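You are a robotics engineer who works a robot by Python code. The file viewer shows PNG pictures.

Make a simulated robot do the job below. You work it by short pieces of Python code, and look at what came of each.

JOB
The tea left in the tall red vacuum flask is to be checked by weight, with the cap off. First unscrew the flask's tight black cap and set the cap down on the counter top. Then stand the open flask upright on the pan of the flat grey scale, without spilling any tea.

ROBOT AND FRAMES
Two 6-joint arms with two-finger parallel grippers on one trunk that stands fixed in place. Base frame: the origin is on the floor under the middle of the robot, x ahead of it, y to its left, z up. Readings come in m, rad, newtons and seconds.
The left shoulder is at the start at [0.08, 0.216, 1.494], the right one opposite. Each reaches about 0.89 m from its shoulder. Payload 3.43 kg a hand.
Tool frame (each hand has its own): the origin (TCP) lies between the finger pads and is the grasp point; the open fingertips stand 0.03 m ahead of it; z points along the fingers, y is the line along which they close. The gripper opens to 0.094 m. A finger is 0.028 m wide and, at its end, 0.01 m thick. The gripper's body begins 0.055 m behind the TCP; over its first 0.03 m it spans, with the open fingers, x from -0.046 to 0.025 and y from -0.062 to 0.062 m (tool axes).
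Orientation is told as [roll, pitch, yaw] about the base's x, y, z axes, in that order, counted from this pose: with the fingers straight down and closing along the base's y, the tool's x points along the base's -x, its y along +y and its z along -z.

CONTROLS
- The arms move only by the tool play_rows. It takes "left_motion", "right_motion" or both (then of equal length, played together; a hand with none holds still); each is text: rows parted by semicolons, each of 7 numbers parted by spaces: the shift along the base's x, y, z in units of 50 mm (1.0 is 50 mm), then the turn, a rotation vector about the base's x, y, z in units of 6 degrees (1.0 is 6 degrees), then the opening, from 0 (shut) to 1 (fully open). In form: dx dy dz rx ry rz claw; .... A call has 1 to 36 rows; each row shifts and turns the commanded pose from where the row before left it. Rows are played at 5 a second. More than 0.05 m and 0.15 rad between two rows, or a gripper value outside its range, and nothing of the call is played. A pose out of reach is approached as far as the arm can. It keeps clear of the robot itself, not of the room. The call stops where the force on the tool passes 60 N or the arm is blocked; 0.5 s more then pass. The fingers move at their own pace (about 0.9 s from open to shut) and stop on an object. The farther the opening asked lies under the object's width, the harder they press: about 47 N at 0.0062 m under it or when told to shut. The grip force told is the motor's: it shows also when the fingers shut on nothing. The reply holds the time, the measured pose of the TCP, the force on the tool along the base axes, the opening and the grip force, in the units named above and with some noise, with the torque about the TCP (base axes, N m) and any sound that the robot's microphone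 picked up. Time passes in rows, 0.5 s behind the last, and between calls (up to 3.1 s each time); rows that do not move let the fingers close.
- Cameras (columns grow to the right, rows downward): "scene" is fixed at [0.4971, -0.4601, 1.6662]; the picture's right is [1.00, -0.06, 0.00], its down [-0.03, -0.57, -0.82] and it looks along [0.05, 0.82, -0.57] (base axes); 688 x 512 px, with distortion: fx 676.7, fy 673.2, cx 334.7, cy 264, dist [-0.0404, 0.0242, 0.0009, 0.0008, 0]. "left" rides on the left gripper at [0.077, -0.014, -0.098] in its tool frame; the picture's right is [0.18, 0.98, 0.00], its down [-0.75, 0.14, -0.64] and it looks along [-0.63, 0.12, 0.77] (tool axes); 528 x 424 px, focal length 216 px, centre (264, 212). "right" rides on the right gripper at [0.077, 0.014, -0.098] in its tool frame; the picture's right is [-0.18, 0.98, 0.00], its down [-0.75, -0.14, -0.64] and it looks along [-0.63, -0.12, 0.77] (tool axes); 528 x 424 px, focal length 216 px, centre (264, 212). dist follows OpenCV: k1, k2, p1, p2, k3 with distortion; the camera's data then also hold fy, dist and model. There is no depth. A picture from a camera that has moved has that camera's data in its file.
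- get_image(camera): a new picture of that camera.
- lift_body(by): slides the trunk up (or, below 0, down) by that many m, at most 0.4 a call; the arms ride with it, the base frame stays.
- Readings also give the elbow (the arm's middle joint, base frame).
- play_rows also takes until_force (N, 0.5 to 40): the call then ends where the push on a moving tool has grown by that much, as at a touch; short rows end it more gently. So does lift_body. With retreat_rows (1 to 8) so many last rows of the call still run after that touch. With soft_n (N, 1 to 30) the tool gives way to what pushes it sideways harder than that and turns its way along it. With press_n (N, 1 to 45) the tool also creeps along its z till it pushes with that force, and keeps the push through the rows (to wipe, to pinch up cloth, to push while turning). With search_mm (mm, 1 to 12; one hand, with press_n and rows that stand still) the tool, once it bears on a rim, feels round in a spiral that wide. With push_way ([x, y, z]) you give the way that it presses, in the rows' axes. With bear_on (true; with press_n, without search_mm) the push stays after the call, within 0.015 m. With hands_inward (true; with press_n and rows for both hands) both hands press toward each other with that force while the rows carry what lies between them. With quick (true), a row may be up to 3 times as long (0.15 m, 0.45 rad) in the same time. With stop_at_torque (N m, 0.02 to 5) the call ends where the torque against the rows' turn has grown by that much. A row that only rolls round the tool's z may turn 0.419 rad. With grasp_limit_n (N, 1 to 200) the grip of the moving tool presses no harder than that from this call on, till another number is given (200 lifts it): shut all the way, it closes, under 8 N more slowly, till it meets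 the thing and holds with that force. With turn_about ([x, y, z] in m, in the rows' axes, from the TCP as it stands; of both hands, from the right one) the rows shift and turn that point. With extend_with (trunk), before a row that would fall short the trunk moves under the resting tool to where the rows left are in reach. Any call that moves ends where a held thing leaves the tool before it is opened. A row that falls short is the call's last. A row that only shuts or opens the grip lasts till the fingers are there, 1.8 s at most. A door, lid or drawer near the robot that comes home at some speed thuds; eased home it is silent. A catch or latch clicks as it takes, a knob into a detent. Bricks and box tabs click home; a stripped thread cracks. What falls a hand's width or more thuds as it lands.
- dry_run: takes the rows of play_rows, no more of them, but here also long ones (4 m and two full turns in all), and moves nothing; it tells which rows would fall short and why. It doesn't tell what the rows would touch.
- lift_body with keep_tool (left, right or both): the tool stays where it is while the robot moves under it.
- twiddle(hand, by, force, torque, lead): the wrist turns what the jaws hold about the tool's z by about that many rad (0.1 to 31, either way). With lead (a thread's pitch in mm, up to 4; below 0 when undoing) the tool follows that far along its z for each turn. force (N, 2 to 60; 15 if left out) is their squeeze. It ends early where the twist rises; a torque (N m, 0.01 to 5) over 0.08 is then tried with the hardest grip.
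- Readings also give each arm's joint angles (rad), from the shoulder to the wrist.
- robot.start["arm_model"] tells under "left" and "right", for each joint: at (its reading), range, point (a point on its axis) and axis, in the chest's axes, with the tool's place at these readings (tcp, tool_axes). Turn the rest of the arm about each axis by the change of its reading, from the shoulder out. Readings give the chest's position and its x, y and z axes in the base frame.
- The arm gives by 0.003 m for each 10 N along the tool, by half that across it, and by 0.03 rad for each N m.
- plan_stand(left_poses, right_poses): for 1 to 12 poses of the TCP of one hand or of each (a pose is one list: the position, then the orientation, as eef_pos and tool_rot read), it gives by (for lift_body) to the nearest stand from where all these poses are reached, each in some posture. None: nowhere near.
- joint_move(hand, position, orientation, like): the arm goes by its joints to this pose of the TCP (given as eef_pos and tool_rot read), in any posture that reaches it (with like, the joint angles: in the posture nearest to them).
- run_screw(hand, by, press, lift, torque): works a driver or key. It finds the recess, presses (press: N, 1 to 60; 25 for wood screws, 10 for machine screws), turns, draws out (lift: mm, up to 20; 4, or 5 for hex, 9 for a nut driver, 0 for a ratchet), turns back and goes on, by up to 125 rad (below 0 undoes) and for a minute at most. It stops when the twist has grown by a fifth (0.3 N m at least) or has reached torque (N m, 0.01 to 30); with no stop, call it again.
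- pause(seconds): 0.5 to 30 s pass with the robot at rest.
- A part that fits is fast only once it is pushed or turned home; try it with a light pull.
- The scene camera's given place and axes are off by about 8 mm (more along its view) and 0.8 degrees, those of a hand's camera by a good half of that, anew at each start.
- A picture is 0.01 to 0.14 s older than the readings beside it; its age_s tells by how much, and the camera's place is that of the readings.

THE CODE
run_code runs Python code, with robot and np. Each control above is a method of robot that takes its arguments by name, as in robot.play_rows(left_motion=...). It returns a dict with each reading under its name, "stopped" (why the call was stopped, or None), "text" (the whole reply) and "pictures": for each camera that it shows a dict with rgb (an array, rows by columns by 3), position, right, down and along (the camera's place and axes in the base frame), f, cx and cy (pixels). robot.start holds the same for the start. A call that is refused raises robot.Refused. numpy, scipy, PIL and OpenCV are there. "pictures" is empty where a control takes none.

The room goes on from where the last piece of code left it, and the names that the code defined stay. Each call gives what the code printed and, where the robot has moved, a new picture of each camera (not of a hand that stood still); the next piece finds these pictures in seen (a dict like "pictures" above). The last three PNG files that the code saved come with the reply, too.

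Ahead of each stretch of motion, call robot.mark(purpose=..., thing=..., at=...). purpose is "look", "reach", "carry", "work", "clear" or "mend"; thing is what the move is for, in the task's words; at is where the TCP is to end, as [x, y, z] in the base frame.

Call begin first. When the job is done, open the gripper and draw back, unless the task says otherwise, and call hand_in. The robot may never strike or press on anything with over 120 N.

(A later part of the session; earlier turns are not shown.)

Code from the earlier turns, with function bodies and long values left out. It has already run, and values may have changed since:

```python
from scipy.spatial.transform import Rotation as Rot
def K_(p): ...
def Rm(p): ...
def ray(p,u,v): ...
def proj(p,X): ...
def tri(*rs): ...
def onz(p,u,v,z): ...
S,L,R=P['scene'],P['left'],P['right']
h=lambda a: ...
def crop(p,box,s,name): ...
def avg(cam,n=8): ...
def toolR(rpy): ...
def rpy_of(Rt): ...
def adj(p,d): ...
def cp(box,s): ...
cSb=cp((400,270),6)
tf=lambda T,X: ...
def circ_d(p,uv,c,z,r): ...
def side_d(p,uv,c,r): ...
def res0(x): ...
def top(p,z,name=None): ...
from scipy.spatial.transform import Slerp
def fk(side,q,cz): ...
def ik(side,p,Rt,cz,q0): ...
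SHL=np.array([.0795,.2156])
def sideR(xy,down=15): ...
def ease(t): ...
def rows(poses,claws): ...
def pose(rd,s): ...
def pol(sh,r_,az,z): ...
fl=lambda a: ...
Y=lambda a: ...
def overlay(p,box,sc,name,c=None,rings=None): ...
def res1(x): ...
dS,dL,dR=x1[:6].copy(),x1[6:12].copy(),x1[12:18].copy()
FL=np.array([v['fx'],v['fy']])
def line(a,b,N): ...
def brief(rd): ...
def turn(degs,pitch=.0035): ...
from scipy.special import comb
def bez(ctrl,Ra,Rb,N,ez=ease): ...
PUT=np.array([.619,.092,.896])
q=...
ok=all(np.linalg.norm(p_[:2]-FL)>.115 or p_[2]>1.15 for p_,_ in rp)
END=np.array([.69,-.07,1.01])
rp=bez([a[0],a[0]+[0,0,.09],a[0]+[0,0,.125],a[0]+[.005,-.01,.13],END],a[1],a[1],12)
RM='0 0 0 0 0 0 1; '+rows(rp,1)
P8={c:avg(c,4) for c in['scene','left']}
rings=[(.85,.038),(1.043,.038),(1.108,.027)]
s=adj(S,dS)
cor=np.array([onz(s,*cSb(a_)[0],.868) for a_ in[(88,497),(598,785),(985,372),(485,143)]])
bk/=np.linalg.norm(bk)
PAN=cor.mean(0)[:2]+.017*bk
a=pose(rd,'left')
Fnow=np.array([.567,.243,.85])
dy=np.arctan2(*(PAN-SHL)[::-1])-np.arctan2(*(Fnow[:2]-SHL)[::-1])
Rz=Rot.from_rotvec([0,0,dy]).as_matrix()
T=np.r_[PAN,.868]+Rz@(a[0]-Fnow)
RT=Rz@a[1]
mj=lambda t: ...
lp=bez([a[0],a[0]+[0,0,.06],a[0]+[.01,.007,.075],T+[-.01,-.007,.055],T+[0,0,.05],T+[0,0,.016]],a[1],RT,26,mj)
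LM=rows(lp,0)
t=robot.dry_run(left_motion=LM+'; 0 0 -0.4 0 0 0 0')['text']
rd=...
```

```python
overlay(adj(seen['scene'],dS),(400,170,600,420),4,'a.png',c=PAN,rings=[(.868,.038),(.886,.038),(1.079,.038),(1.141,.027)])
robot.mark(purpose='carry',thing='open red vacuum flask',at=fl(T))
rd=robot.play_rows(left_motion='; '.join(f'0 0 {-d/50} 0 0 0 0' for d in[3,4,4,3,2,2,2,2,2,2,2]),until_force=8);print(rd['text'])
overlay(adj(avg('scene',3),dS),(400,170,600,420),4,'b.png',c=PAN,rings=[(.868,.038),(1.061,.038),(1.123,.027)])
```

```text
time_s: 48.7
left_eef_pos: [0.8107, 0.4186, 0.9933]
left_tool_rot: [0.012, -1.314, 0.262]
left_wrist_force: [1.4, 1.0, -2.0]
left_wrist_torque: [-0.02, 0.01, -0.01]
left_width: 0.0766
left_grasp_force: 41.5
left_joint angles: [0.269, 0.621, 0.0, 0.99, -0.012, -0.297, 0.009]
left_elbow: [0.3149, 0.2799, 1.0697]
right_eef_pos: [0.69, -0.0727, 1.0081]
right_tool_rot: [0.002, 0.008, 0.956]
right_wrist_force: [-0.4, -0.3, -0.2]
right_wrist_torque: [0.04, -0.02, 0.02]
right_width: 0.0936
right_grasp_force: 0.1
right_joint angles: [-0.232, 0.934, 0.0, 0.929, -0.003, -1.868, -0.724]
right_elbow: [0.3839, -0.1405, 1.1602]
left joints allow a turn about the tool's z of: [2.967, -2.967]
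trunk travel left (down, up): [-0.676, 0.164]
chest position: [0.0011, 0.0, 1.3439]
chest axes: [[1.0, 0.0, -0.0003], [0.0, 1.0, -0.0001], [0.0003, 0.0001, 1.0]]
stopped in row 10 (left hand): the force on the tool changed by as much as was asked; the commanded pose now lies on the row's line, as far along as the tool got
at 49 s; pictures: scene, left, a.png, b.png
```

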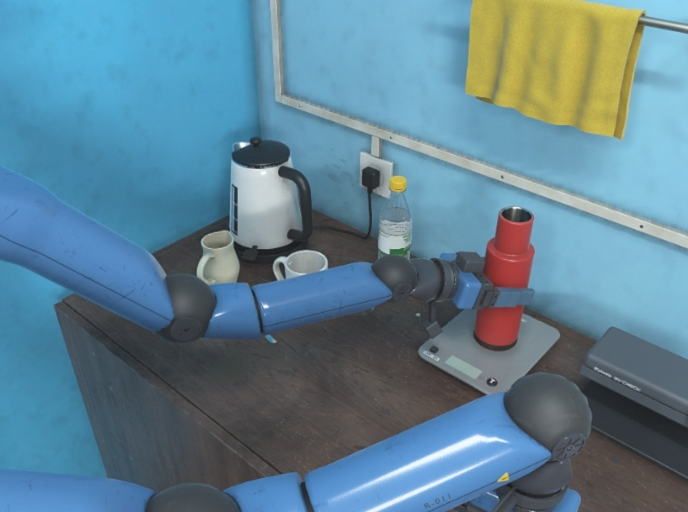

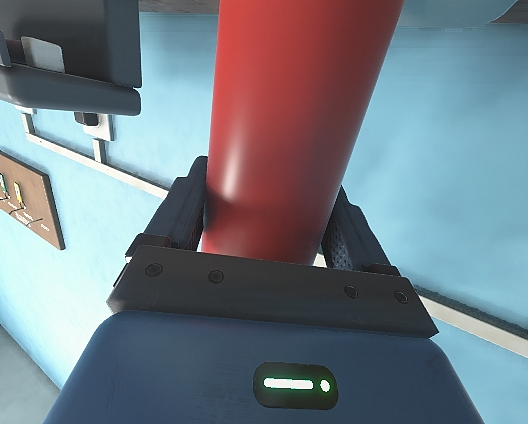

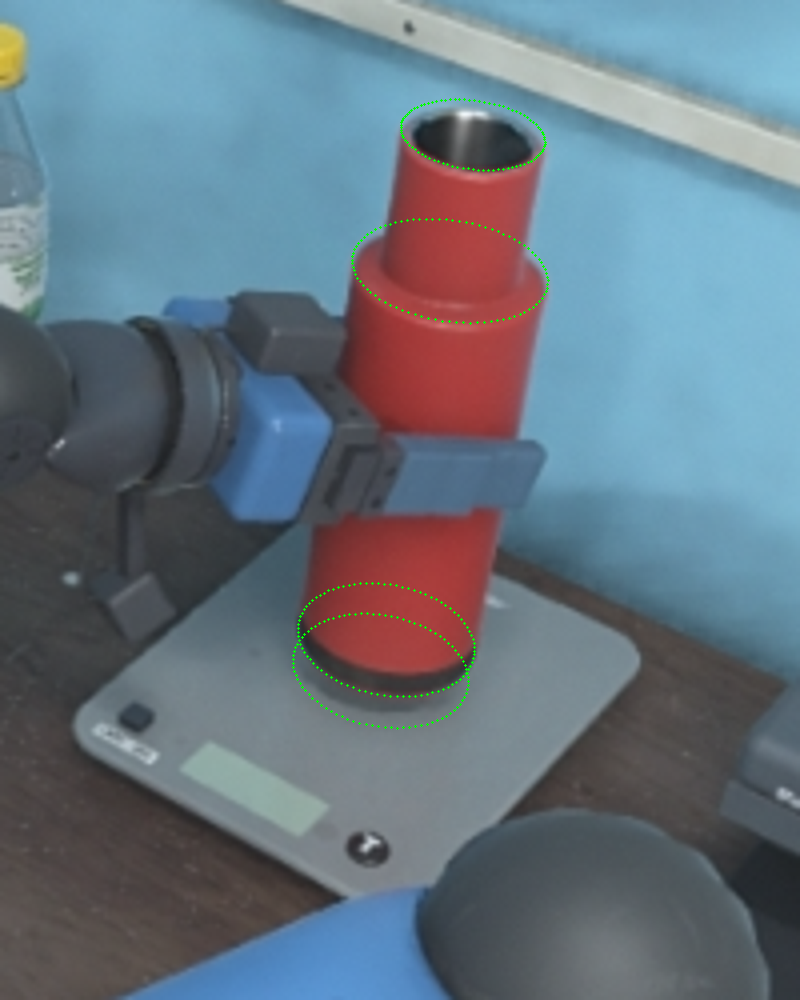

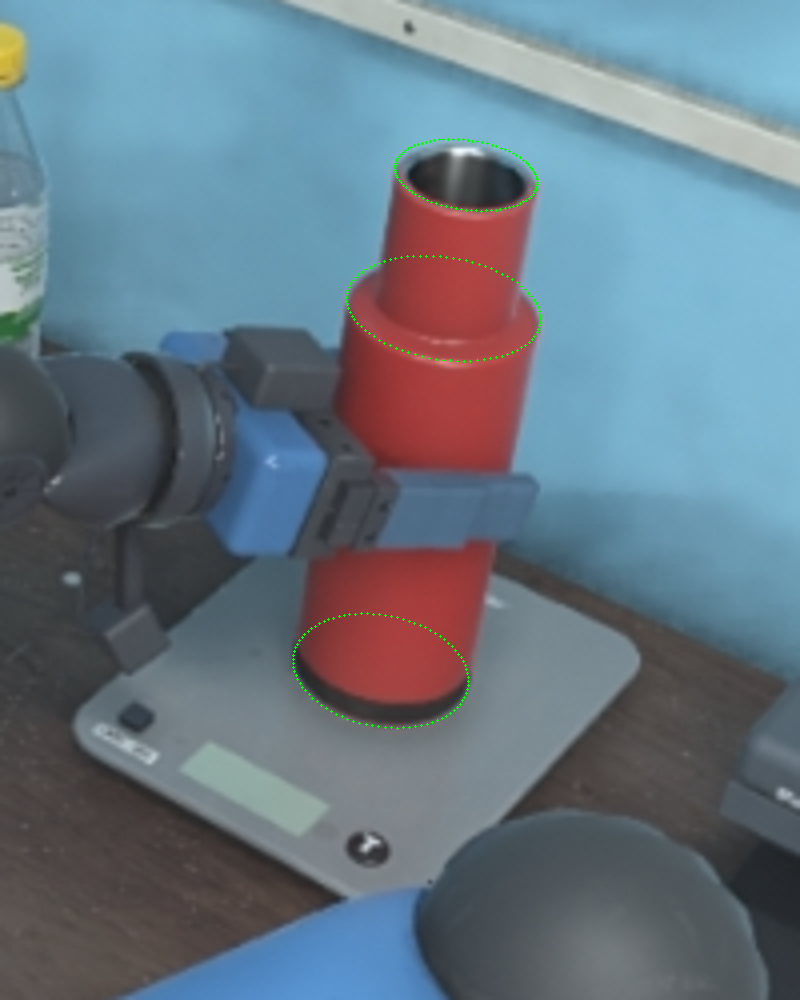

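```python
a=pose(rd,'left');E=a[0]-a[1][:,2]*.16
LM='0 0 0 0 0 0 1; '+rows(line(a,(E,a[1]),10),1)
t=robot.dry_run(left_motion=LM)['text'];print(t)
if t.startswith('every'):
    robot.mark(purpose='clear',thing='open red vacuum flask',at=fl(E))
    rd=robot.play_rows(left_motion=LM);print(rd['text'])
pS=avg('scene',4);pR=avg('right',3)
overlay(adj(pS,dS),(400,170,600,420),4,'a.png',c=PAN,rings=[(.868,.038),(1.061,.038),(1.123,.027)])
crop(pS,(0,0,688,512),2,'b.png');crop(pR,(0,0,528,424),2,'c.png')
```

```text
every row is in reach
time_s: 52.5
left_eef_pos: [0.6625, 0.3757, 1.033]
left_tool_rot: [0.012, -1.31, 0.26]
left_wrist_force: [0.4, -1.0, -0.7]
left_wrist_torque: [0.02, 0.0, -0.02]
left_width: 0.0935
left_grasp_force: 0.1
left_joint angles: [0.267, 0.176, 0.0, 1.803, -0.009, -0.668, 0.005]
left_elbow: [0.1757, 0.2458, 0.9931]
right_eef_pos: [0.6899, -0.0727, 1.0083]
right_tool_rot: [0.002, 0.008, 0.956]
right_wrist_force: [-0.1, 0.0, -0.1]
right_wrist_torque: [0.0, 0.0, 0.0]
right_width: 0.0936
right_grasp_force: 0.1
right_joint angles: [-0.232, 0.935, 0.0, 0.929, -0.003, -1.868, -0.724]
right_elbow: [0.3839, -0.1405, 1.1602]
left joints allow a turn about the tool's z of: [2.967, -2.967]
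trunk travel left (down, up): [-0.676, 0.164]
chest position: [0.001, 0.0, 1.344]
chest axes: [[1.0, 0.0, -0.0002], [0.0, 1.0, 0.0], [0.0002, 0.0, 1.0]]
at 52 s; pictures: scene, left, a.png, b.png, c.png
```

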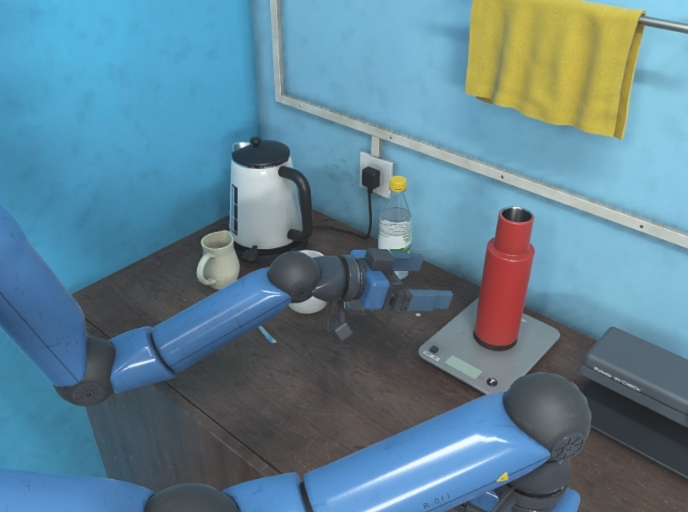

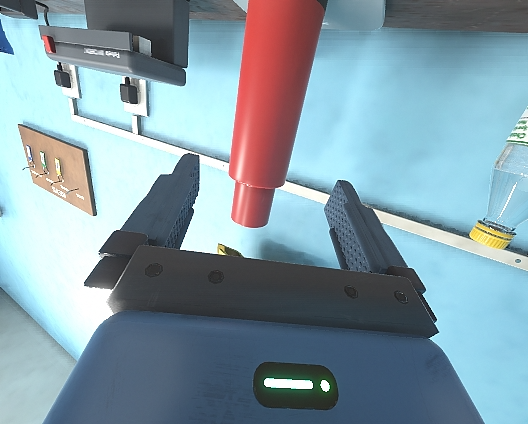

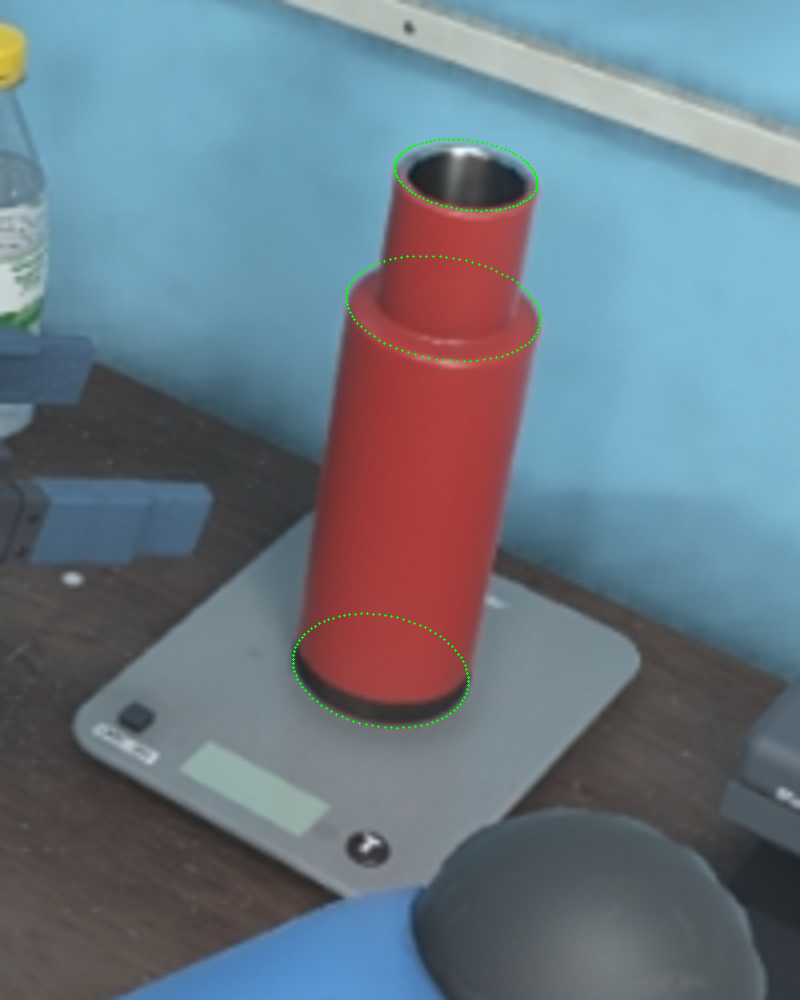

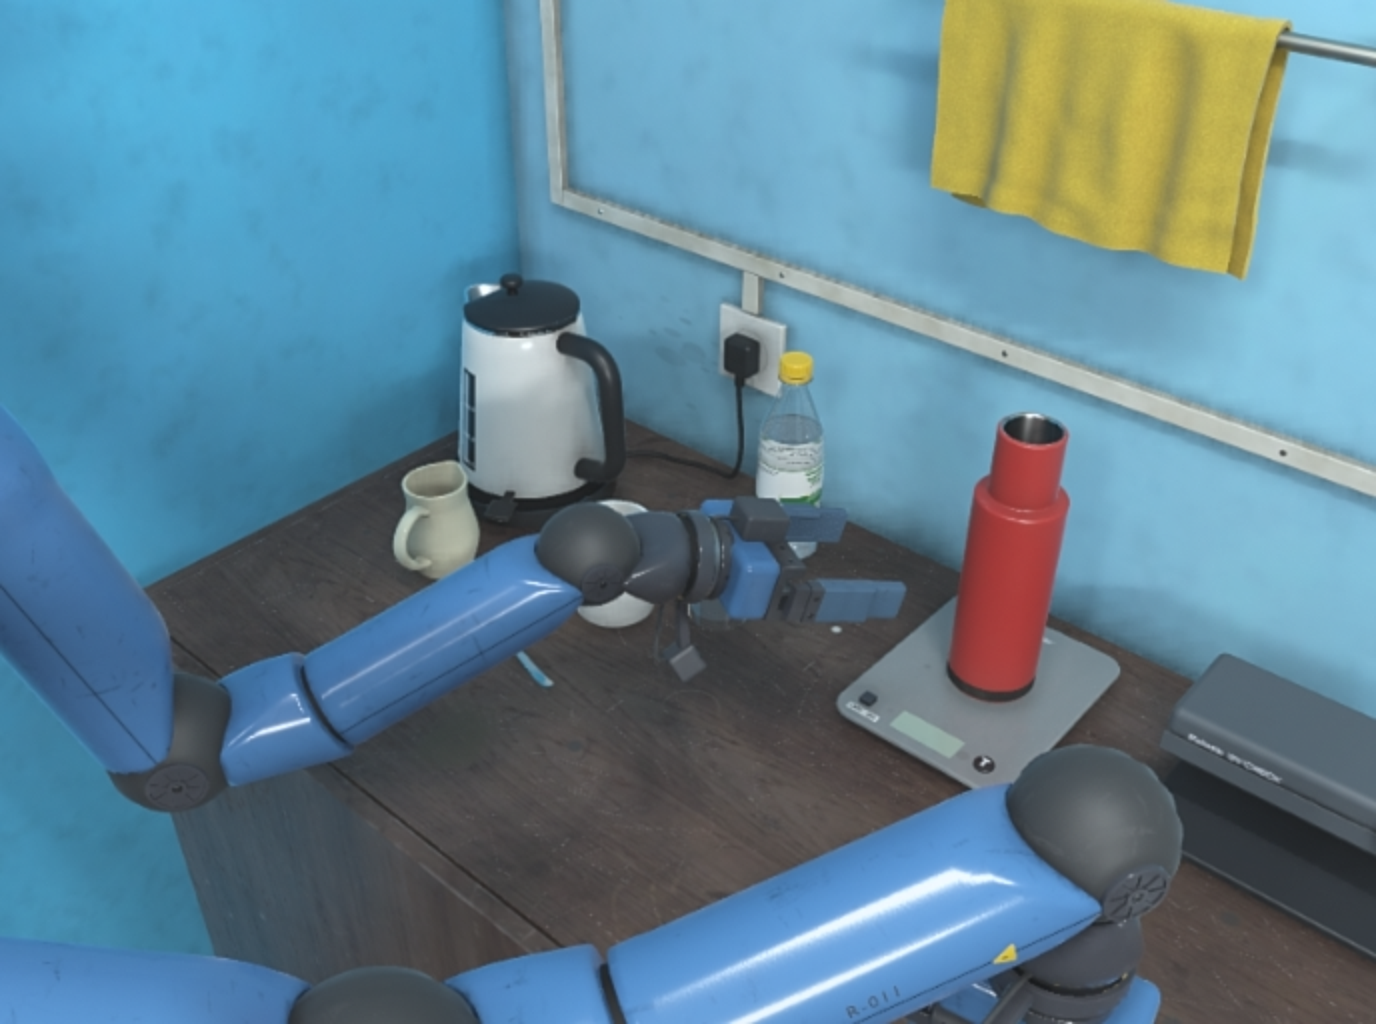

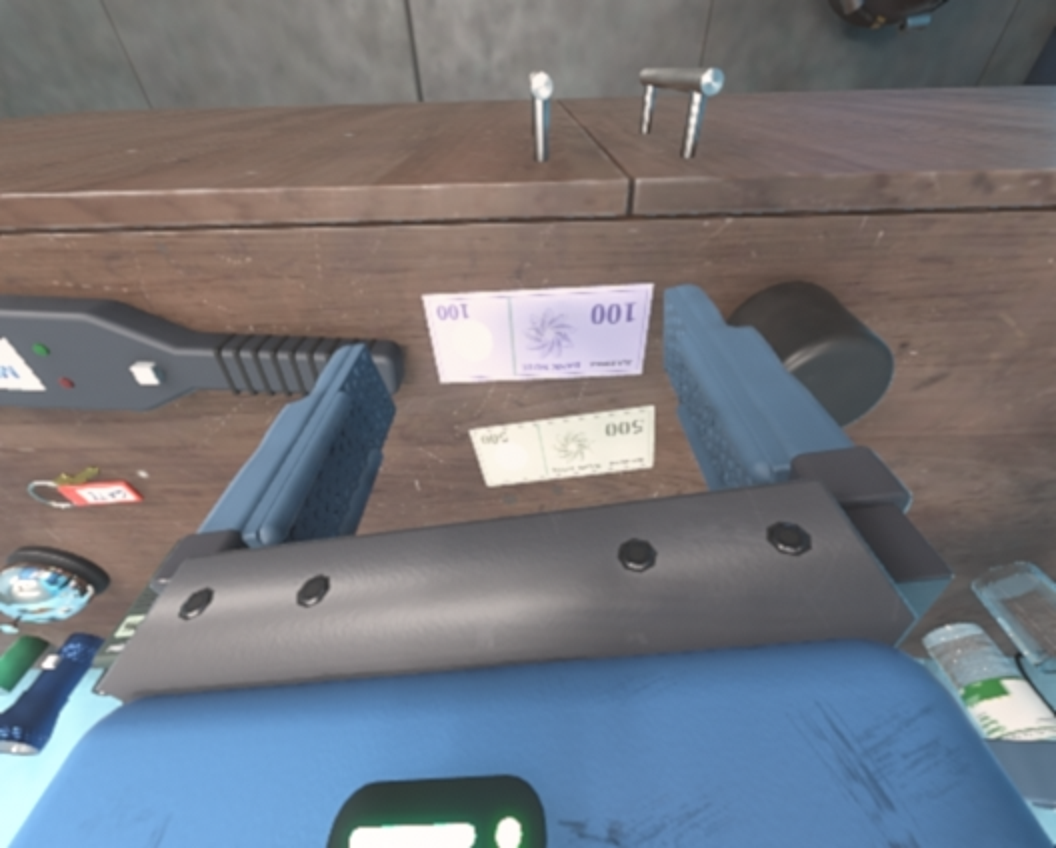

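Request:
hand_in()

```text
Handed in.
```

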